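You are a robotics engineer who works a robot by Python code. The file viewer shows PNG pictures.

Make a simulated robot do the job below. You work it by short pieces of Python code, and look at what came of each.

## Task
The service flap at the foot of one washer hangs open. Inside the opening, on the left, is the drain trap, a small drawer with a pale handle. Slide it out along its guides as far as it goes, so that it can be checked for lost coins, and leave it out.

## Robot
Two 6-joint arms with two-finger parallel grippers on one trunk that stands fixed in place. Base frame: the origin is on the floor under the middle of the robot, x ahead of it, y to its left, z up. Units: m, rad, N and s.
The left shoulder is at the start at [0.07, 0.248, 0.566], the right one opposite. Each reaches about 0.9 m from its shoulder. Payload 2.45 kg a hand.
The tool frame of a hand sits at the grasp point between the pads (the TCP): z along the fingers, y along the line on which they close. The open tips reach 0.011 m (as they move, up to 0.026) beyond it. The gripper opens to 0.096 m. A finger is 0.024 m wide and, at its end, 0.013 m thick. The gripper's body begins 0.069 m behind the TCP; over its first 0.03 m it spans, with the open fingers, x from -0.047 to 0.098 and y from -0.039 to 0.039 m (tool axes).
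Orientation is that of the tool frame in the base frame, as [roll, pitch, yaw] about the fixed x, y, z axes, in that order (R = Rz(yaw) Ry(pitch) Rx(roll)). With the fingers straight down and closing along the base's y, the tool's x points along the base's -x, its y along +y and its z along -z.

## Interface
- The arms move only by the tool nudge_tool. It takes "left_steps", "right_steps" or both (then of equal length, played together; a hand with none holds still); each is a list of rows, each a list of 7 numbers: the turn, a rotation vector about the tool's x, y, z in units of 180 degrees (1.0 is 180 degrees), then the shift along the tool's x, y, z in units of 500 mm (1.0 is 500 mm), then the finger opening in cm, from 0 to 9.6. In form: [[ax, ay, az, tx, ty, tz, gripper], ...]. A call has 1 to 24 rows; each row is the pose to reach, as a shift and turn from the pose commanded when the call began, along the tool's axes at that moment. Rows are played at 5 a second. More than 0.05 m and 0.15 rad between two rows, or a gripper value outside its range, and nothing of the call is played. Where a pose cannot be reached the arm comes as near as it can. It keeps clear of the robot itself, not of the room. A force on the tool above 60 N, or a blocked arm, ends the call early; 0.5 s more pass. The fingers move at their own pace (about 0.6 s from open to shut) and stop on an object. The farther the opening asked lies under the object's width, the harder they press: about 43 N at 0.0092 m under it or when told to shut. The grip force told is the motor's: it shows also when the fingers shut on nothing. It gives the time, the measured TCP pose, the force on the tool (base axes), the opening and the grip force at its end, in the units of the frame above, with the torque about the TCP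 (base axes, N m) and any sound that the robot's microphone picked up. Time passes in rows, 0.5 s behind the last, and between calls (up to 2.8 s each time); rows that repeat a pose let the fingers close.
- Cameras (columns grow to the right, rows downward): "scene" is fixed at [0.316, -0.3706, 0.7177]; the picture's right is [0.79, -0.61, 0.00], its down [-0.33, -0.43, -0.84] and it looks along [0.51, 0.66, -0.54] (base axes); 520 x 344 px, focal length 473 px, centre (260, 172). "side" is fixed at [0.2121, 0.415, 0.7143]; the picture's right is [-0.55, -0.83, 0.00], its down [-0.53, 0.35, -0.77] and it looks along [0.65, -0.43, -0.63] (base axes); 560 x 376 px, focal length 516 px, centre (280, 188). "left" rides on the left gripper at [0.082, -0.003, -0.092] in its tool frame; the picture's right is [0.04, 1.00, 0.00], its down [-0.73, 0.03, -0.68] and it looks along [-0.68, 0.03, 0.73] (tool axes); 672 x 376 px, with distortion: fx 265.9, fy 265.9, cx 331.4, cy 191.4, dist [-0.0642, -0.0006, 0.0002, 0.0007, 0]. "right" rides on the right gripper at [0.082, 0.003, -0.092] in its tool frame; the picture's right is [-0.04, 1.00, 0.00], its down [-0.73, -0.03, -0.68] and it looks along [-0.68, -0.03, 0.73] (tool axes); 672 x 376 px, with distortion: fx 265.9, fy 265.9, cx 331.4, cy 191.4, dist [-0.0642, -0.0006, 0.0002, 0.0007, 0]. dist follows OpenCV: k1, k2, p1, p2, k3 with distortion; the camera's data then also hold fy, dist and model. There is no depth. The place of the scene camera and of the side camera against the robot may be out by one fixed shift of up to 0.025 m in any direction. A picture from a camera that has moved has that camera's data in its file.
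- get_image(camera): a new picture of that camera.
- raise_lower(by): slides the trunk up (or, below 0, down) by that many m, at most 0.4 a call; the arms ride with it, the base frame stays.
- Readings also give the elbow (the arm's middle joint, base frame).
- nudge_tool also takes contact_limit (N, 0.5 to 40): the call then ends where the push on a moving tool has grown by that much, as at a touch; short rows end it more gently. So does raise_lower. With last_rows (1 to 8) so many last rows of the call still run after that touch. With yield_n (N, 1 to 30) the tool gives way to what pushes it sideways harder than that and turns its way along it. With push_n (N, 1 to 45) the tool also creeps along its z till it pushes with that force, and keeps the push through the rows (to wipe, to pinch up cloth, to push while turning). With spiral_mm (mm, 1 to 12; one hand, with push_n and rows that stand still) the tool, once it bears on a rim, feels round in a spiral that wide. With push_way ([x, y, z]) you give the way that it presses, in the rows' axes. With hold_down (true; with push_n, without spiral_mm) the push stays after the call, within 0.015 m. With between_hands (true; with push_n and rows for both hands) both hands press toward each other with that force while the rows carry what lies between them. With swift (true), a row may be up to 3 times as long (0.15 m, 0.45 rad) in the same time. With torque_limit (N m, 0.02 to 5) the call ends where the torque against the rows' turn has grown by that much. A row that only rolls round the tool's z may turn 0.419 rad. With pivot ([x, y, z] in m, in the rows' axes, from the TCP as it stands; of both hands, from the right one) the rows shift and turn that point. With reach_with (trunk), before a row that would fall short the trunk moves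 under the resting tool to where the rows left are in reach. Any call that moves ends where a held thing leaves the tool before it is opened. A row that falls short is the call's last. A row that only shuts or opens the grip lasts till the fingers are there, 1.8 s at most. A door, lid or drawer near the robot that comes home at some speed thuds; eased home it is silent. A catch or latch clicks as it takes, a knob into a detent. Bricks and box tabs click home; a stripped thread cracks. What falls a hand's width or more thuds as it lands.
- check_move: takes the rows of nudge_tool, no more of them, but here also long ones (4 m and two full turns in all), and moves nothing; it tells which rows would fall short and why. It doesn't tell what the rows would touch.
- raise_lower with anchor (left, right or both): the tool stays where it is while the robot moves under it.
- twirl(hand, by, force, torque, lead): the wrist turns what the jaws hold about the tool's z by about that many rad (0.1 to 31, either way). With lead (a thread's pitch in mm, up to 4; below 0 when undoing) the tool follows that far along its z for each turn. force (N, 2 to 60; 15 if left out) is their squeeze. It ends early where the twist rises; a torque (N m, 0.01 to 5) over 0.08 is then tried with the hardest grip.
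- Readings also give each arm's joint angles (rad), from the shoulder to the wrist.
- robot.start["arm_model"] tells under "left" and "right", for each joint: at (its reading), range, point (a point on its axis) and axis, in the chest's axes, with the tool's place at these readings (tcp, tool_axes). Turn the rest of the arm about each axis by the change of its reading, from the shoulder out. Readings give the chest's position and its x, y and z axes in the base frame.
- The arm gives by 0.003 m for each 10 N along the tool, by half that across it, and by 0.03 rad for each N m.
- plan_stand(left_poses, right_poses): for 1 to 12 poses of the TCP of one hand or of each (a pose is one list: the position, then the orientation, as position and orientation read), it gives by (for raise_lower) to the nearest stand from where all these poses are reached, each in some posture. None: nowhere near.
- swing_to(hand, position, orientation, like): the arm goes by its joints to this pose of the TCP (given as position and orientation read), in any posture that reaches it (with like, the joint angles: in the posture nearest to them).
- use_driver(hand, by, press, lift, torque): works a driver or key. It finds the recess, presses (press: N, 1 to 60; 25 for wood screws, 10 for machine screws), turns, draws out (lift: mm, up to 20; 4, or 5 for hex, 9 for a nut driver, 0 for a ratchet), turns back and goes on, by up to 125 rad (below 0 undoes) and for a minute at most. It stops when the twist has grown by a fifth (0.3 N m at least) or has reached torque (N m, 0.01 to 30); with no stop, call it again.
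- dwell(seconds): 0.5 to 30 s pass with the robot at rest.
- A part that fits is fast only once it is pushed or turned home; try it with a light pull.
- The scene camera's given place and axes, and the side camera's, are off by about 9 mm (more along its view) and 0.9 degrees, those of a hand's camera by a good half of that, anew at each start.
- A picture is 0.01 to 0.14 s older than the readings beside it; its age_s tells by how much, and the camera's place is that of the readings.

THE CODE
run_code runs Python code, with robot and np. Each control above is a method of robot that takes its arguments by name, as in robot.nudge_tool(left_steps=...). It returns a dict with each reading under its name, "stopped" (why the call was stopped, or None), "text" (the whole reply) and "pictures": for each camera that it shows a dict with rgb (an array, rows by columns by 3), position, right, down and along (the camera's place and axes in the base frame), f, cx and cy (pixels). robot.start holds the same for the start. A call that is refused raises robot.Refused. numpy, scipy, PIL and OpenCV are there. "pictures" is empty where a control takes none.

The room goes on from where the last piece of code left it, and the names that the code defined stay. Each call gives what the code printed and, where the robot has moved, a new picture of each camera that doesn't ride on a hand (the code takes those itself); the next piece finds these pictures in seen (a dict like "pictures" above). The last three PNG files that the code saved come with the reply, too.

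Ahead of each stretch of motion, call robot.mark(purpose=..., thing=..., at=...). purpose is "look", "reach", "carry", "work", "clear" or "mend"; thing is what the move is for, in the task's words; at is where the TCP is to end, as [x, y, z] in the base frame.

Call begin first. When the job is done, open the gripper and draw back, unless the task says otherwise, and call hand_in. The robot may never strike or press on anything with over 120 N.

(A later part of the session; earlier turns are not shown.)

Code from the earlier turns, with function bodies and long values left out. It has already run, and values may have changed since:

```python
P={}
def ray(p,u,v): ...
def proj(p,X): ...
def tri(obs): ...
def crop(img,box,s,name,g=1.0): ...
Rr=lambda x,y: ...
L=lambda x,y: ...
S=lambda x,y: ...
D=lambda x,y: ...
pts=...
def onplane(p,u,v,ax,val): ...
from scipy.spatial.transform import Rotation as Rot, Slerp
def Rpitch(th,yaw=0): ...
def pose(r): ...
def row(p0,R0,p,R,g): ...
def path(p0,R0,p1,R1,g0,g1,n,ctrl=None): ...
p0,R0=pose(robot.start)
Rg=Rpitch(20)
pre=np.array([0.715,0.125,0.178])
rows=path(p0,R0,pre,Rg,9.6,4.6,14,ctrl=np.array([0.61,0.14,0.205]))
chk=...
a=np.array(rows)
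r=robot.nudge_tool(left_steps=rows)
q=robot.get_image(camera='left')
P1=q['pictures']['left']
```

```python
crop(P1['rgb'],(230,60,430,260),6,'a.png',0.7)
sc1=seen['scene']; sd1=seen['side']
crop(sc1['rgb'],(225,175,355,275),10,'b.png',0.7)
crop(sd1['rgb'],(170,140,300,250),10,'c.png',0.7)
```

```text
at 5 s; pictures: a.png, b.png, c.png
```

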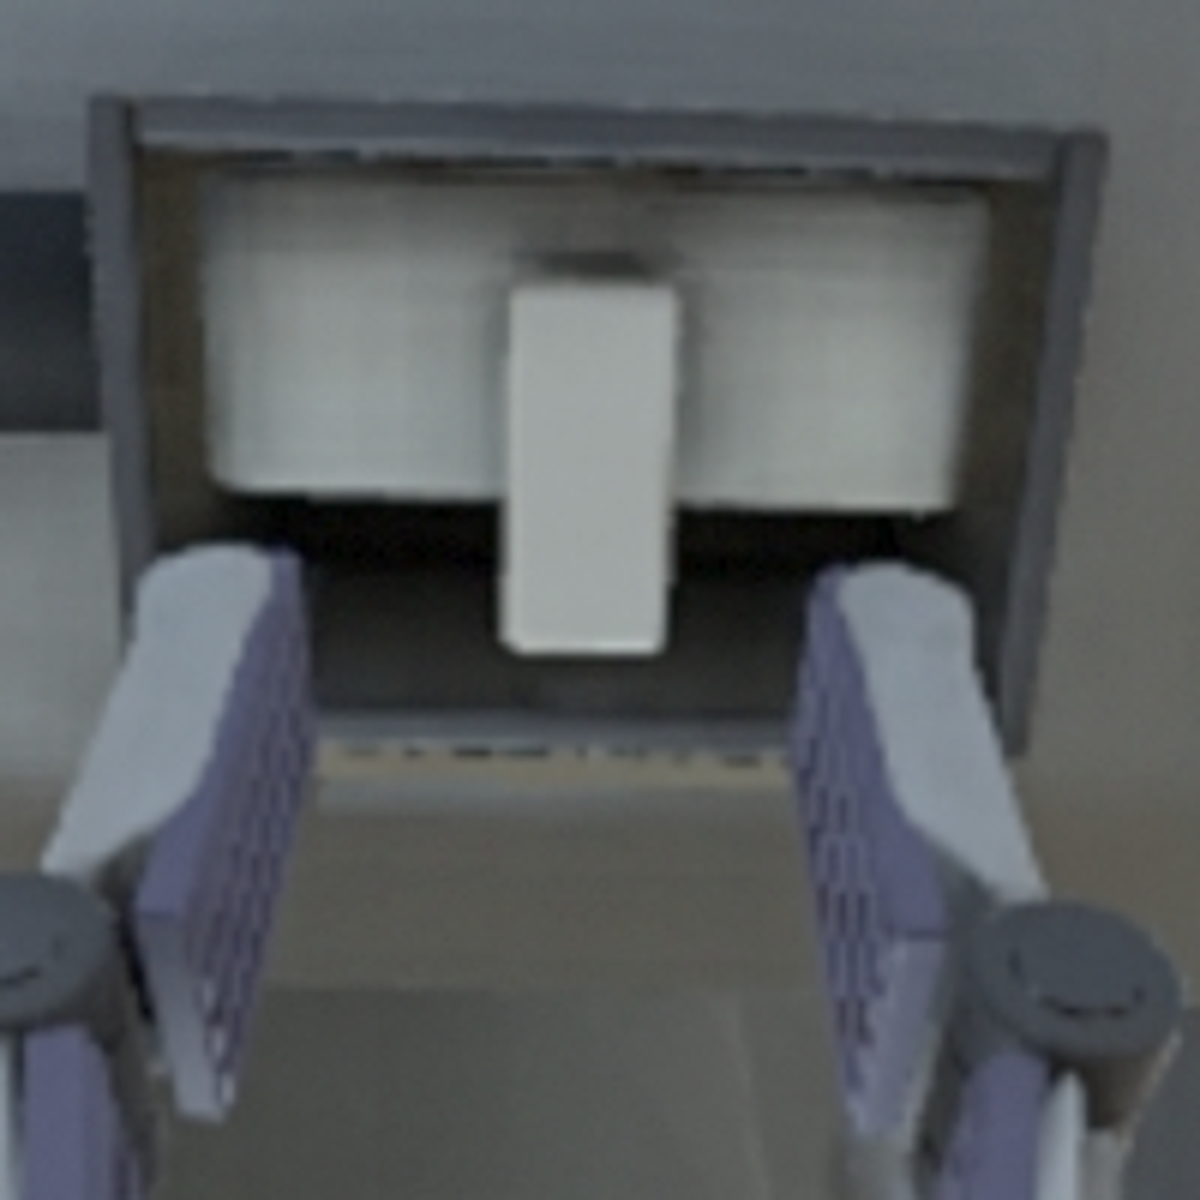

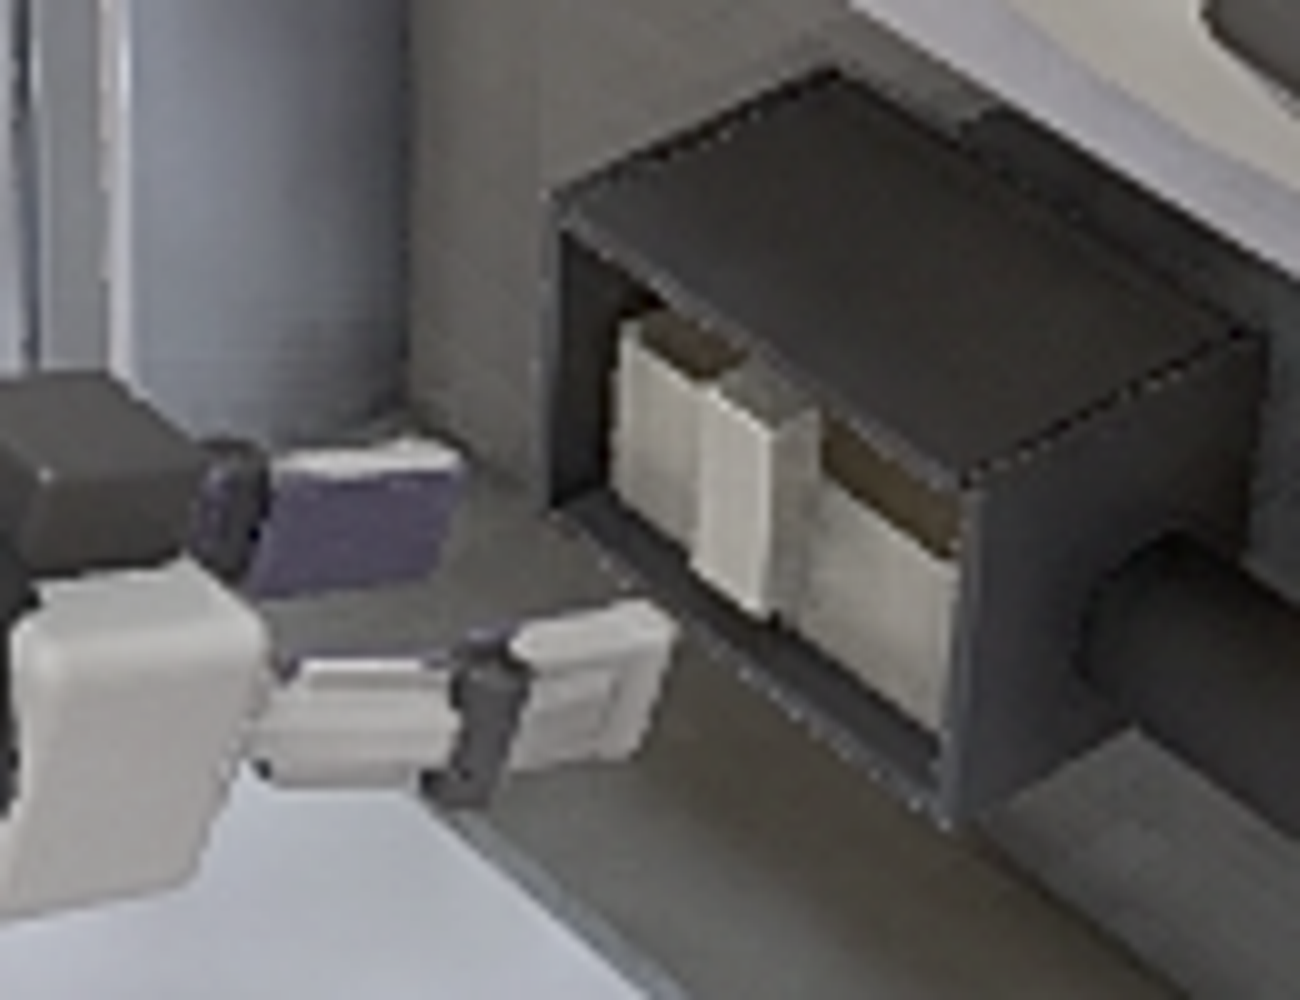

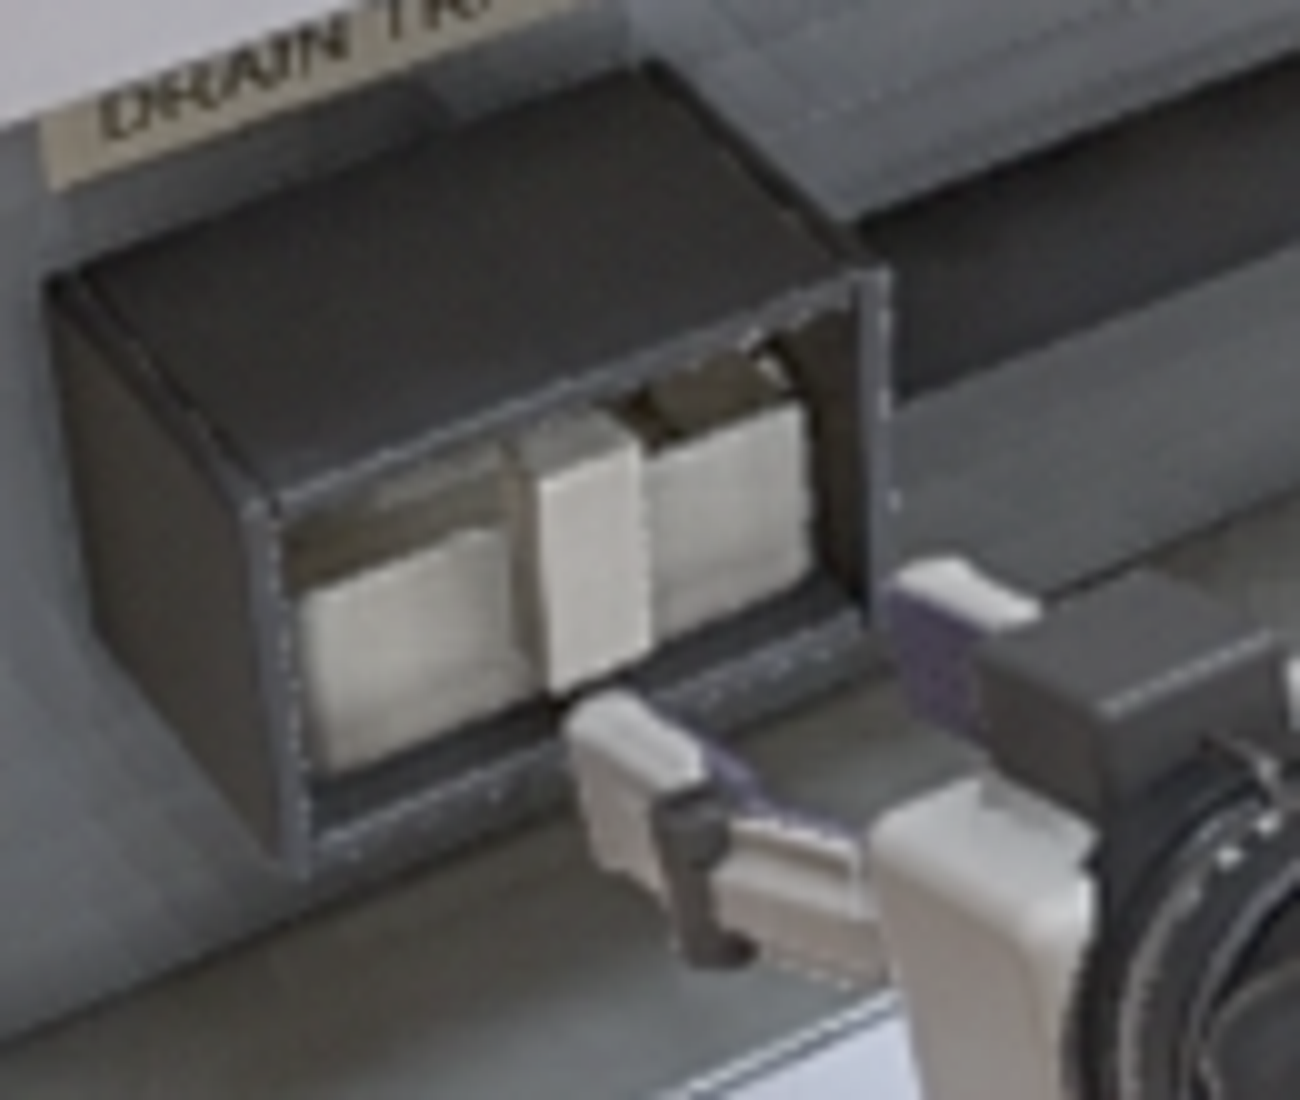

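```python
from scipy.optimize import least_squares
p1,R1=pose(r)
H=lambda x,y:(P1,230+x/6-0.5,60+y/6-0.5)
S1=lambda x,y:(P['scene'],225+x/10-0.5,175+y/10-0.5)
D1=lambda x,y:(P['side'],170+x/10-0.5,140+y/10-0.5)
obs={k:list(v) for k,v in pts.items()}
for k,o in {'handle TL':H(666,657),'handle TR':H(500,653),'handle BL':H(680,287),'handle BR':H(510,284),'box TL':H(1027,755),'box BL':H(1108,132),'box BR':H(90,95),'drawer TL':H(955,513),'drawer BL':H(990,195)}.items(): obs[k].append(o)
obs['drawer TR']=[H(212,490),D1(803,400)]
obs['box backTL'].append(D1(48,275))
obs['hingeL']=[(P['scene'],697/3-.5,677/3-.5),(P['side'],392/3-.5,905/3-.5),(P['right'],1194/2-.5,208/2-.5),(P['left'],180+855/6-.5,170+132/6-.5)]
obs['hingeR']=[(P['side'],1283/3-.5,492/3-.5),(P['right'],496/2-.5,222/2-.5)]
obs['flapL']=[(P['scene'],355/3-.5,815/3-.5),(P['left'],325,25)]
# pad tip corners (tool x sign, y sign)
fing=[((-1,1),S1(466,466)),((1,1),S1(437,570)),((-1,-1),D1(890,583)),((1,-1),H(300,553)),((1,1),H(818,568)),((-1,-1),H(318,722)),((-1,1),H(792,740)),((-1,-1),S1(645,598)),((-1,1),D1(620,690))]
camid={id(P['scene']):0,id(P['side']):1,id(P['right']):2,id(P['left']):3,id(P1):3}
def adj(p,c):
    B=np.column_stack([p['right'],p['down'],p['along']]); B2=B@Rot.from_rotvec(c[3:]).as_matrix()
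    q=dict(p); q['position']=p['position']+B@c[:3]; q['right'],q['down'],q['along']=B2.T; return q
names=list(obs)
def res(v):
    C=v[:24].reshape(4,6); zt,w=v[24:26]; X=v[26:].reshape(-1,3); out=[]
    for n,x in zip(names,X):
        for p,u,vv in obs[n]: out+=list((proj(adj(p,C[camid[id(p)]]),x)-[u,vv])/0.6)
    for (sx,sy),(p,u,vv) in fing:
        x=p1+R1@np.array([sx*w,sy*0.0229,zt]); out+=list((proj(adj(p,C[camid[id(p)]]),x)-[u,vv])/1.2)
    for i in range(4):
        out+=list(C[i,:3]/(0.012 if i<2 else 0.003))+list(C[i,3:]/(0.01 if i<2 else 0.006))
    out+=[(zt-0.023)/0.002,(w-0.011)/0.0015]
    return np.array(out)
v0=np.concatenate([np.zeros(24),[0.023,0.011]]+[tri(obs[n])[0] for n in names])
sol=least_squares(res,v0,loss='soft_l1',x_scale=0.01)
print(np.sqrt(np.mean(sol.fun**2)),sol.x[:24].reshape(4,6).round(4),sol.x[24:26])
XX=dict(zip(names,sol.x[26:].reshape(-1,3)))
for n in names: print(n,XX[n].round(4))
print(sol.fun[-26-18:-26].round(1))
Cc=sol.x[:24].reshape(4,6)
```

```text
0.7755360424978627 [[ 0.0005  0.0038  0.0035  0.0099 -0.0001  0.0176]
 [ 0.0002  0.0108 -0.0092  0.0006  0.004  -0.0023]
 [ 0.0053 -0.0008 -0.002  -0.0009  0.0057 -0.0018]
 [ 0.0069 -0.0041 -0.0037  0.0101 -0.0101  0.0005]] [0.02610865 0.00996149]
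handle TL [0.7876 0.1393 0.1852]
handle TR [0.7873 0.1194 0.1855]
handle BL [0.7868 0.1394 0.1411]
handle BR [0.7867 0.1203 0.1415]
box TL [0.791  0.1872 0.1983]
box TR [0.7898 0.0712 0.2004]
box BR [0.7895 0.0725 0.1222]
box BL [0.79   0.1872 0.1224]
box backTL [0.8653 0.1881 0.1976]
drawer TL [0.801  0.1763 0.169 ]
drawer BL [0.7995 0.1766 0.1301]
drawer TR [0.8007 0.0815 0.1689]
hingeL [0.7721 0.3285 0.0454]
hingeR [ 0.7733 -0.3456  0.0459]
flapL [0.5064 0.3306 0.0661]
[ 0.4  0.7  0.4  0.  -1.5  0.4 -0.3 -0.1  0.2 -0.  -0.   0.7  0.4  0.1
 -0.6  0.3  0.   0.2]
at 5 s; pictures: none, as the robot has not moved
```

```python
tgt=np.array([0.770,0.1295,0.170])
robot.mark(purpose="reach",thing="pale handle of the drain trap",at=tgt.tolist())
d=tgt-p1
rows=[row(np.zeros(3),Rg,d*s,Rg,4.6-0.6*s) for s in np.linspace(0,1,9)[1:]]
r=robot.nudge_tool(left_steps=rows,contact_limit=4)
print(r['text'])
P2=robot.get_image(camera='left')['pictures']['left']
crop(P2['rgb'],(200,60,460,290),5,'a.png',0.7)
crop(robot.get_image(camera='scene')['pictures']['scene']['rgb'],(225,175,355,275),10,'b.png',0.7)
crop(robot.get_image(camera='side')['pictures']['side']['rgb'],(170,140,300,250),10,'c.png',0.7)
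```

```text
t: 7.7
left_position: [0.77, 0.1283, 0.1691]
left_orientation: [3.138, 1.218, 3.138]
left_contact_force: [0.6, 0.4, 0.5]
left_wrist_torque: [0.02, 0.0, 0.0]
left_finger_gap: 0.0398
left_finger_force: 0.1
left_joint angles: [1.534, -0.229, 0.0, 1.152, 0.293, 0.855, -0.124]
left_elbow: [0.4357, 0.1658, 0.5216]
right_position: [0.6394, -0.1913, 0.4161]
right_orientation: [-3.14, -0.003, 3.141]
right_contact_force: [0.3, 0.5, 0.0]
right_wrist_torque: [0.0, 0.0, 0.02]
right_finger_gap: 0.0962
right_finger_force: 0.0
right_joint angles: [2.29, -0.124, 0.0, 1.365, 0.101, -0.922, 0.033]
right_elbow: [0.371, -0.2022, 0.786]
left joints allow a turn about the tool's z of: [2.793, -3.142]
trunk travel left (down, up): [-0.05, 0.79]
chest position: [0.0035, 0.0, 0.5664]
chest axes: [[1.0, 0.0, -0.0048], [0.0, 1.0, 0.0002], [0.0048, -0.0002, 1.0]]
at 8 s; pictures: scene, side, a.png, b.png, c.png
```

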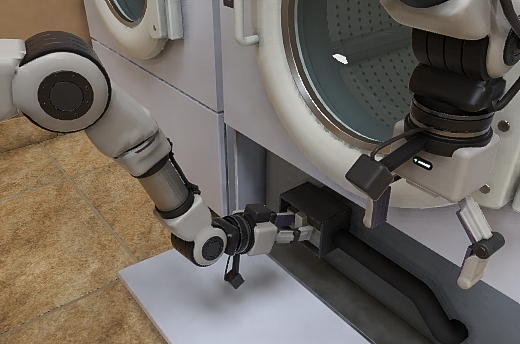

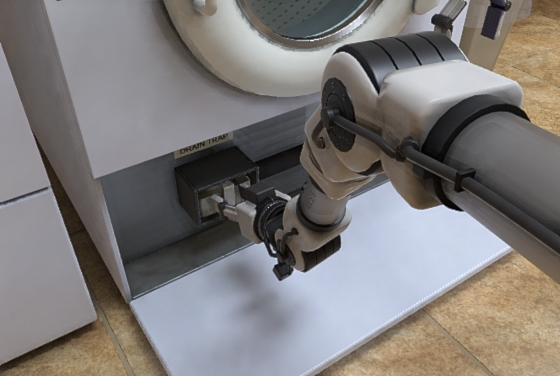

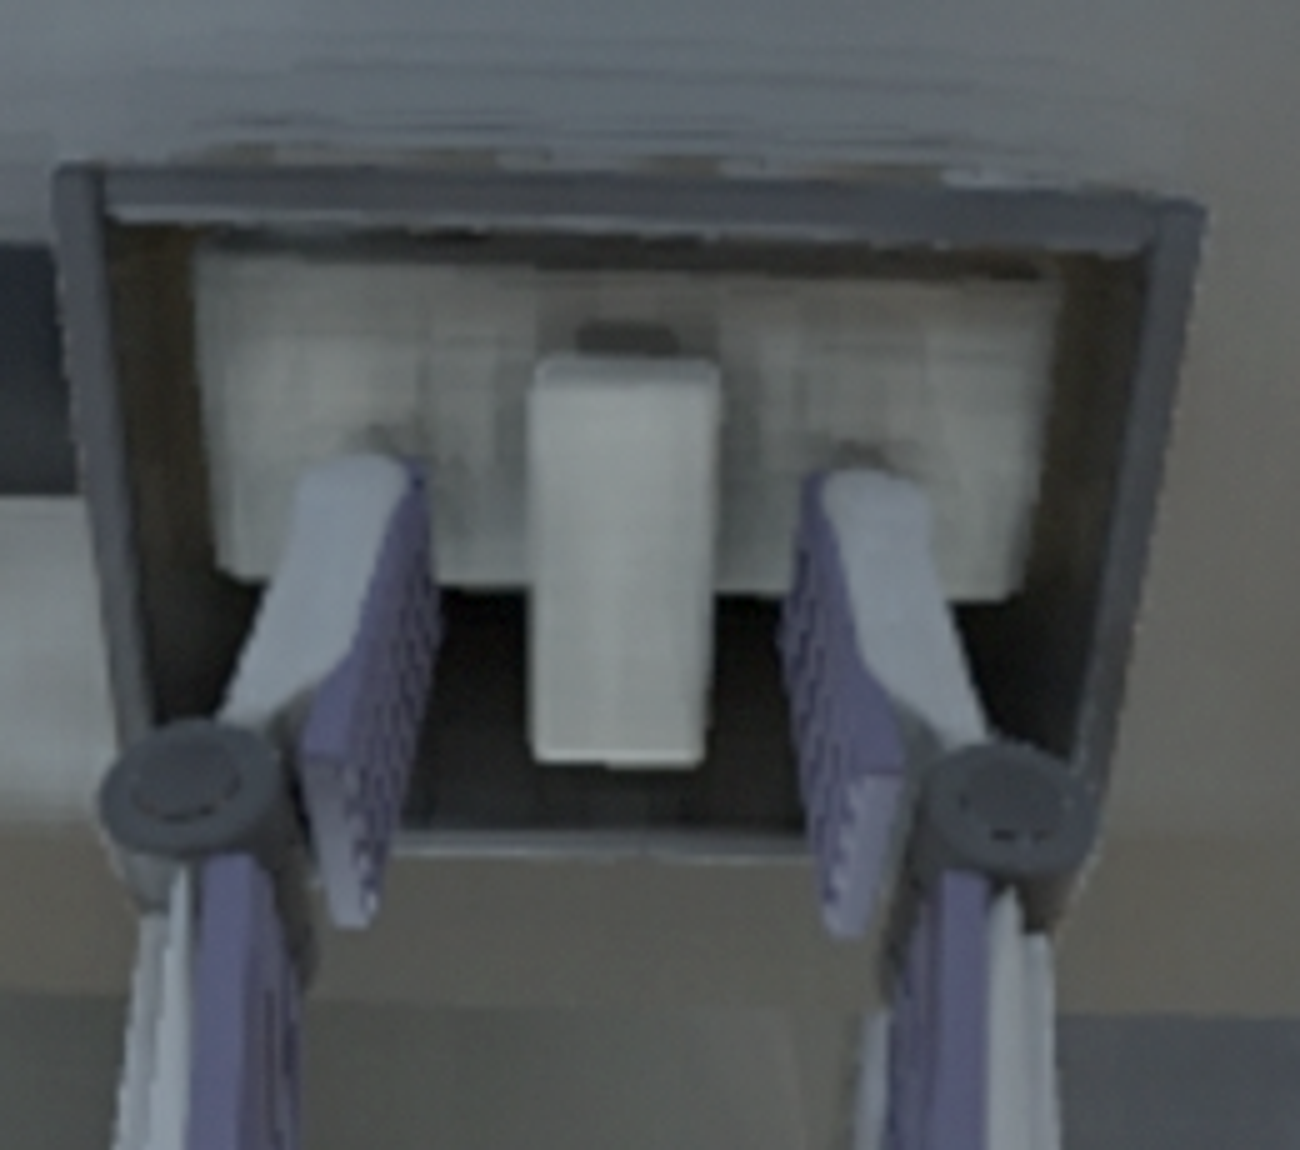

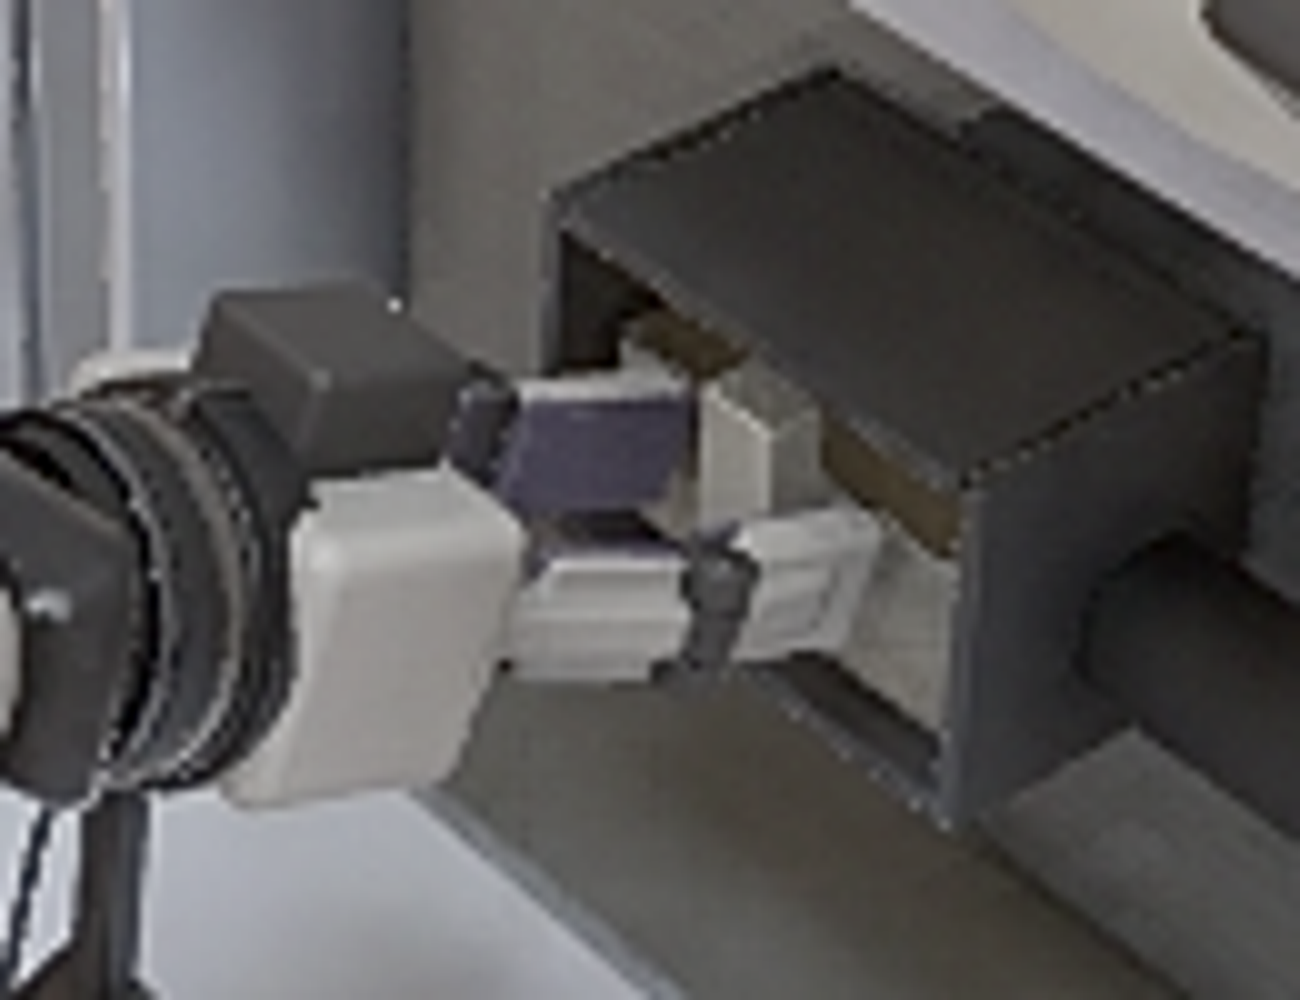

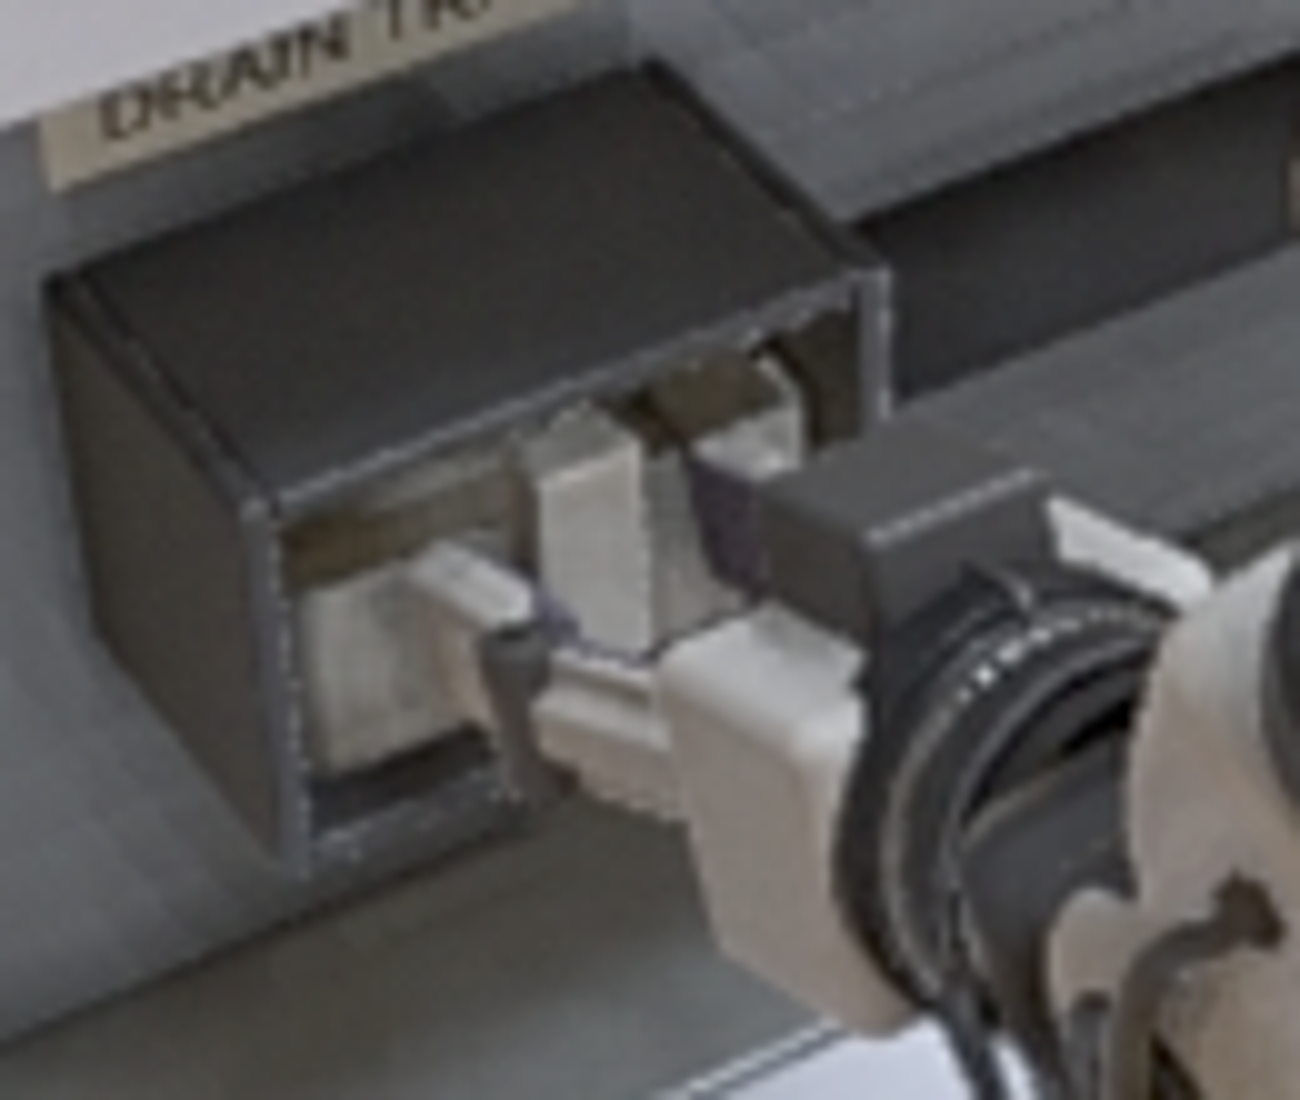

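```python
robot.mark(purpose="reach",thing="pale handle of the drain trap",at=[0.770,0.1293,0.169])
r=robot.nudge_tool(left_steps=[row(np.zeros(3),Rg,np.array([0,0.001,0]),Rg,2.4),row(np.zeros(3),Rg,np.array([0,0.001,0]),Rg,0.6)])
print(r['text'])
P3=robot.get_image(camera='left')['pictures']['left']
crop(P3['rgb'],(200,60,460,290),4,'a.png',0.7)
```

```text
t: 8.4
left_position: [0.7691, 0.1288, 0.17]
left_orientation: [3.138, 1.216, 3.14]
left_contact_force: [-1.5, 0.5, 0.5]
left_wrist_torque: [-0.24, 0.01, -0.22]
left_finger_gap: 0.02
left_finger_force: 42.6
left_joint angles: [1.534, -0.227, 0.0, 1.155, 0.293, 0.855, -0.124]
left_elbow: [0.4358, 0.1633, 0.5226]
right_position: [0.6394, -0.1912, 0.4161]
right_orientation: [-3.14, -0.003, 3.141]
right_contact_force: [-0.2, 1.1, -0.4]
right_wrist_torque: [0.01, 0.02, -0.01]
right_finger_gap: 0.0962
right_finger_force: 0.0
right_joint angles: [2.29, -0.124, 0.0, 1.365, 0.101, -0.922, 0.033]
right_elbow: [0.371, -0.2022, 0.786]
left joints allow a turn about the tool's z of: [2.793, -3.142]
trunk travel left (down, up): [-0.05, 0.79]
chest position: [0.0035, 0.0, 0.5664]
chest axes: [[1.0, 0.0001, -0.0048], [-0.0001, 1.0, 0.0002], [0.0048, -0.0002, 1.0]]
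at 8 s; pictures: scene, side, a.png
```

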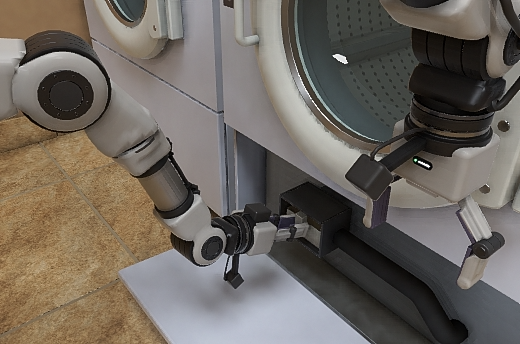

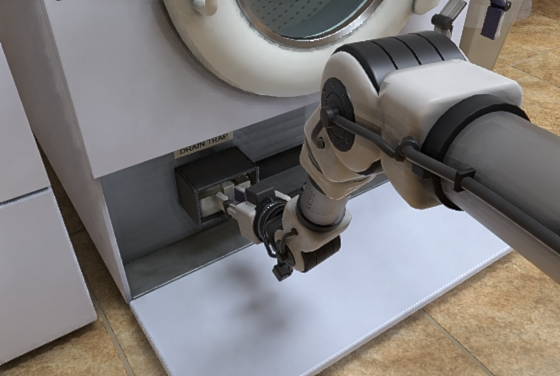

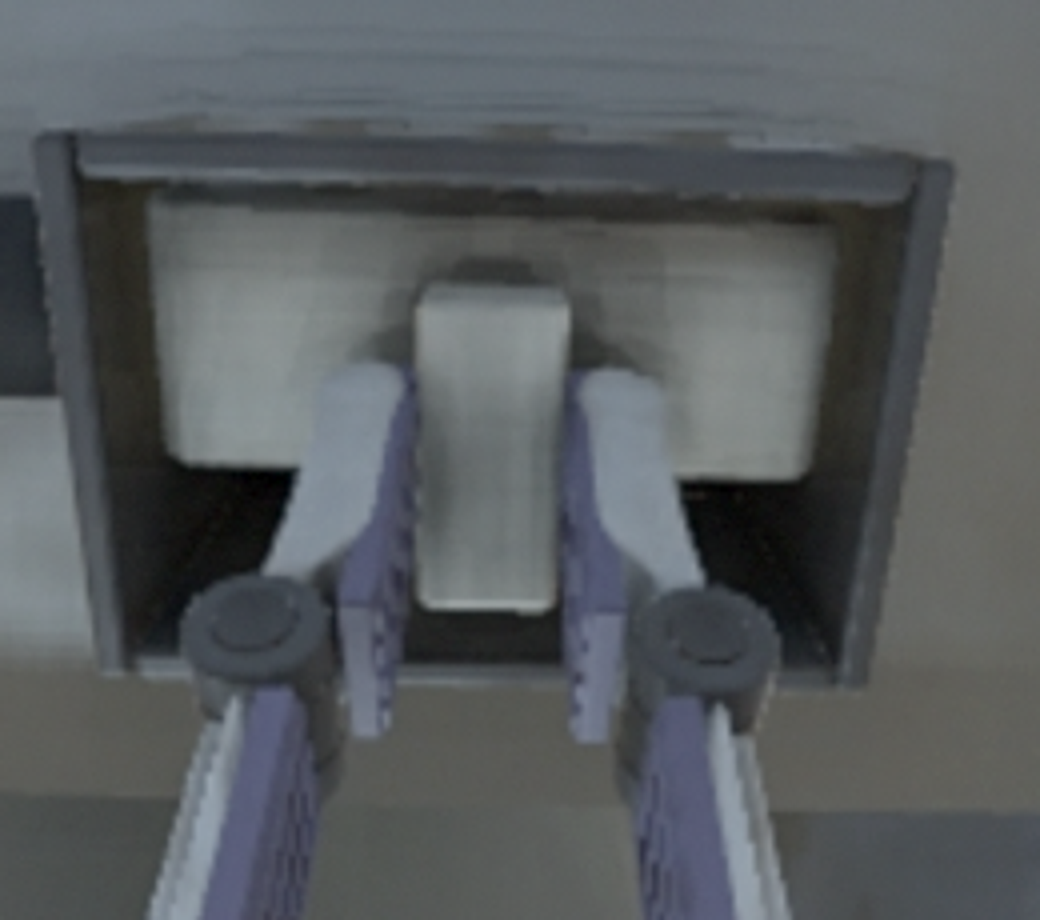

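```python
pg,Rm=pose(r)
robot.mark(purpose="work",thing="drain trap",at=(pg+[-0.10,0,0]).tolist())
rows=[row(np.zeros(3),Rg,np.array([-s,0,0]),Rg,0.6) for s in np.linspace(0,0.10,21)[1:]]
r=robot.nudge_tool(left_steps=rows,contact_limit=14)
print(r['text']); print(pose(r)[0]-pg)
P4=robot.get_image(camera='left')['pictures']['left']
crop(P4['rgb'],(200,60,460,290),4,'a.png',0.7)
crop(robot.get_image(camera='scene')['pictures']['scene']['rgb'],(225,175,355,275),10,'b.png',0.7)
crop(robot.get_image(camera='side')['pictures']['side']['rgb'],(170,140,300,250),10,'c.png',0.7)
```

```text
t: 12.9
left_position: [0.6846, 0.1305, 0.1694]
left_orientation: [3.139, 1.218, -3.14]
left_contact_force: [0.6, -0.2, -0.8]
left_wrist_torque: [0.2, -0.02, 0.39]
left_finger_gap: 0.02
left_finger_force: 42.9
left_joint angles: [1.613, -0.286, 0.0, 1.518, 0.295, 1.131, -0.017]
left_elbow: [0.4338, 0.144, 0.551]
right_position: [0.6392, -0.1911, 0.4161]
right_orientation: [-3.14, -0.003, 3.141]
right_contact_force: [0.6, -0.1, 0.4]
right_wrist_torque: [-0.01, 0.03, -0.02]
right_finger_gap: 0.0962
right_finger_force: 0.1
right_joint angles: [2.29, -0.124, 0.0, 1.365, 0.101, -0.922, 0.033]
right_elbow: [0.371, -0.2022, 0.786]
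left joints allow a turn about the tool's z of: [2.967, -2.967]
trunk travel left (down, up): [-0.05, 0.79]
chest position: [0.0033, -0.0001, 0.5664]
chest axes: [[1.0, 0.0, -0.0047], [0.0, 1.0, 0.0003], [0.0047, -0.0003, 1.0]]
stopped in row 20 (left hand): the force on the tool changed by as much as was asked; the commanded pose now lies on the row's line, as far along as the tool got
[-0.0845  0.0017 -0.0006]
at 13 s; pictures: scene, side, a.png, b.png, c.png
```

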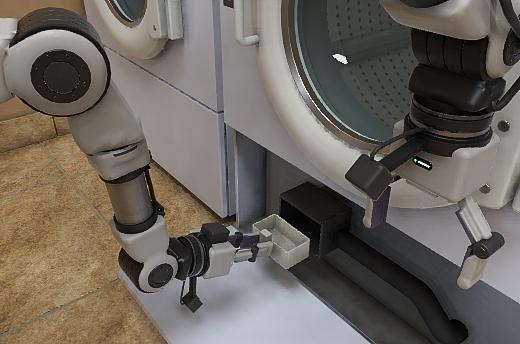

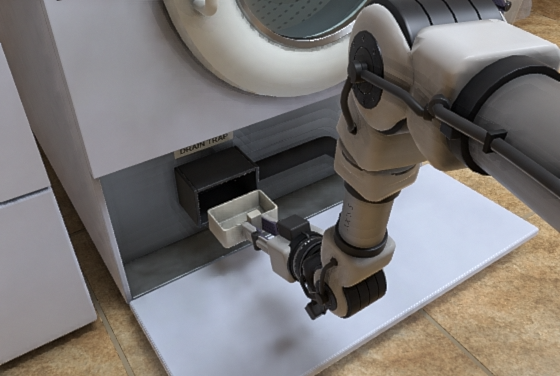

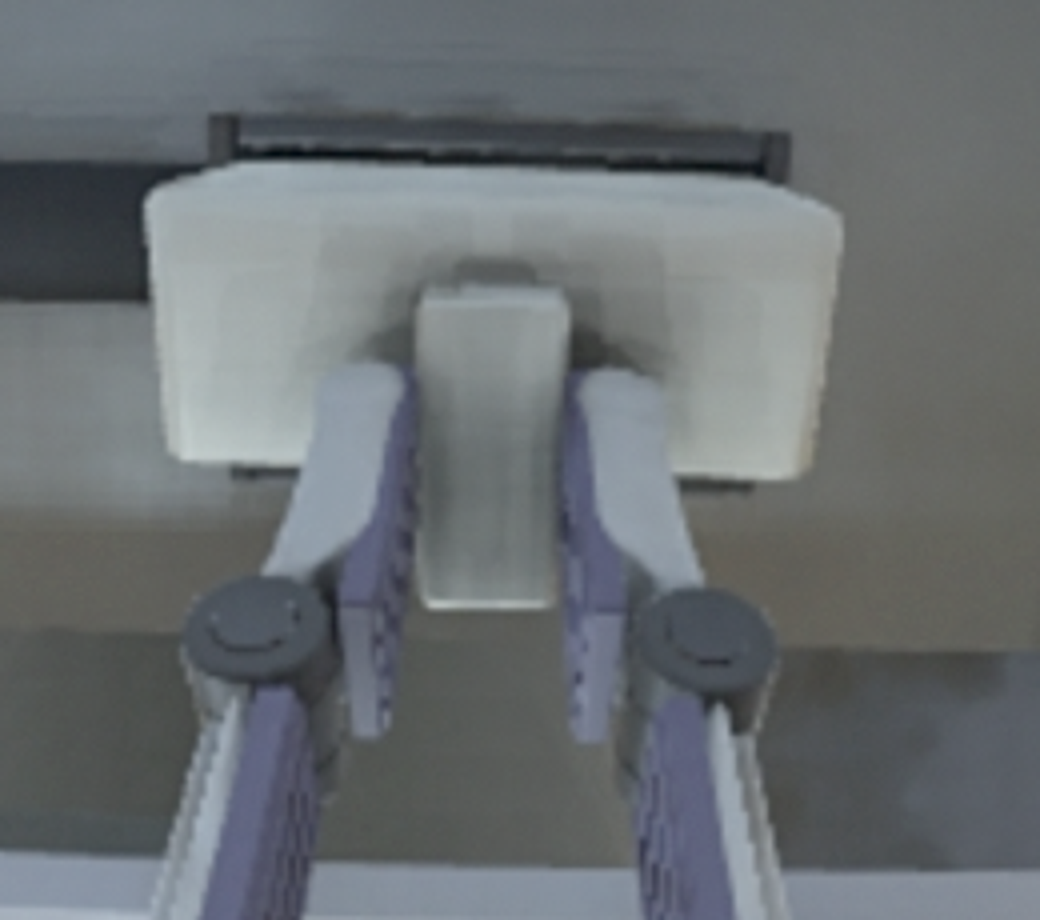

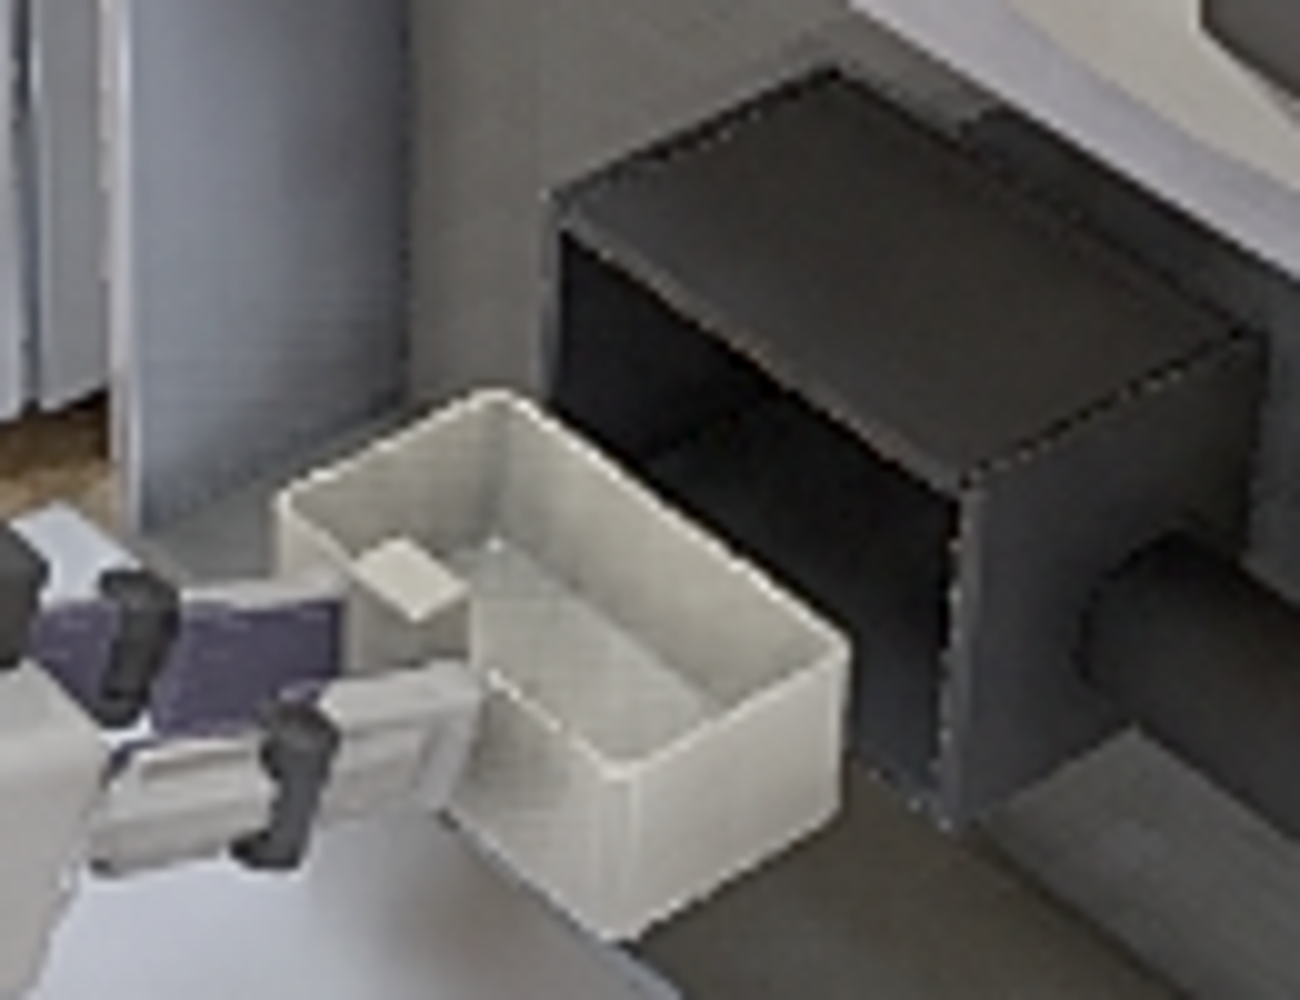

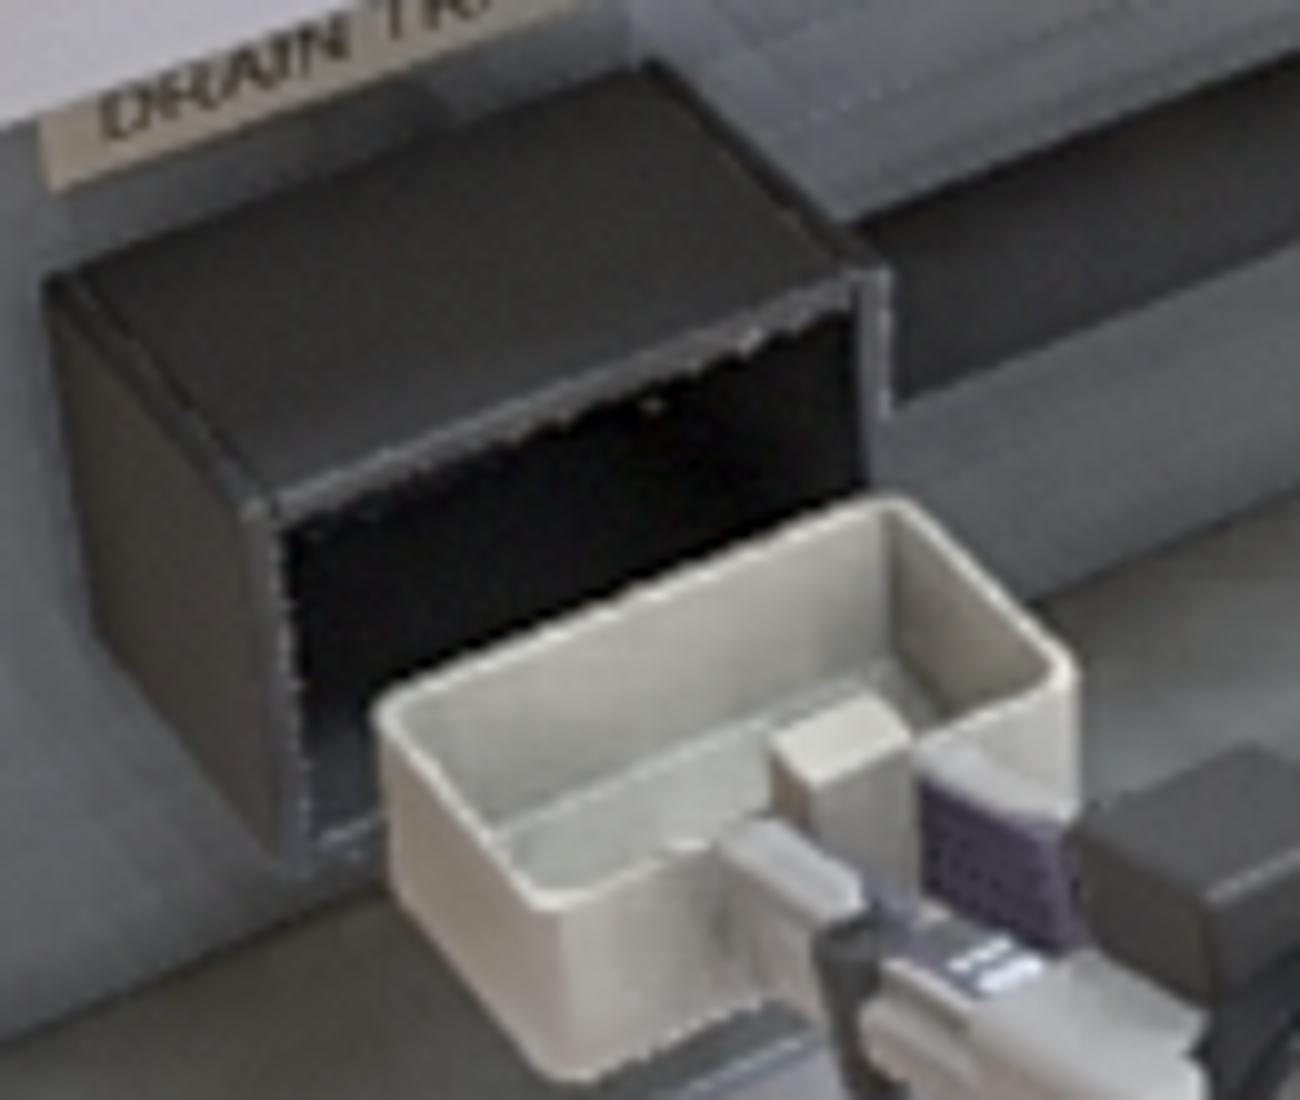

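```python
pe,_=pose(r)
end=np.array([0.60,0.19,0.25])
rows=[row(pe,Rg,pe,Rg,4.5)]+path(pe,Rg,end,Rpitch(30),4.5,8.0,9,ctrl=pe+np.array([-0.075,0,0.008]))
c=robot.check_move(left_steps=rows)['text']; print(c)
if 'short' not in c:
    robot.mark(purpose="clear",thing="drain trap",at=end.tolist())
    r=robot.nudge_tool(left_steps=rows)
    print(r['text'])
    crop(robot.get_image(camera='left')['pictures']['left']['rgb'],(0,0,672,376),2,'a.png',0.7)
    crop(robot.get_image(camera='scene')['pictures']['scene']['rgb'],(225,175,355,275),10,'b.png',0.7)
    crop(robot.get_image(camera='side')['pictures']['side']['rgb'],(170,140,300,250),10,'c.png',0.7)
```

```text
every row is in reach
t: 15.8
left_position: [0.6003, 0.1903, 0.25]
left_orientation: [3.141, 1.049, 3.136]
left_contact_force: [-0.2, -0.2, 0.5]
left_wrist_torque: [0.0, -0.01, -0.01]
left_finger_gap: 0.0822
left_finger_force: 0.0
left_joint angles: [1.932, -0.225, 0.0, 2.056, 0.152, 1.168, 0.112]
left_elbow: [0.4228, 0.1643, 0.6674]
right_position: [0.6394, -0.1912, 0.4161]
right_orientation: [-3.14, -0.003, 3.141]
right_contact_force: [-0.1, 0.5, 0.2]
right_wrist_torque: [0.03, 0.01, 0.01]
right_finger_gap: 0.0962
right_finger_force: 0.0
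right_joint angles: [2.29, -0.122, 0.0, 1.363, 0.101, -0.922, 0.033]
right_elbow: [0.371, -0.2022, 0.786]
left joints allow a turn about the tool's z of: [2.967, -2.793]
trunk travel left (down, up): [-0.05, 0.79]
chest position: [0.0033, 0.0, 0.5664]
chest axes: [[1.0, 0.0, -0.0044], [0.0, 1.0, 0.0001], [0.0044, -0.0001, 1.0]]
at 16 s; pictures: scene, side, a.png, b.png, c.png
```

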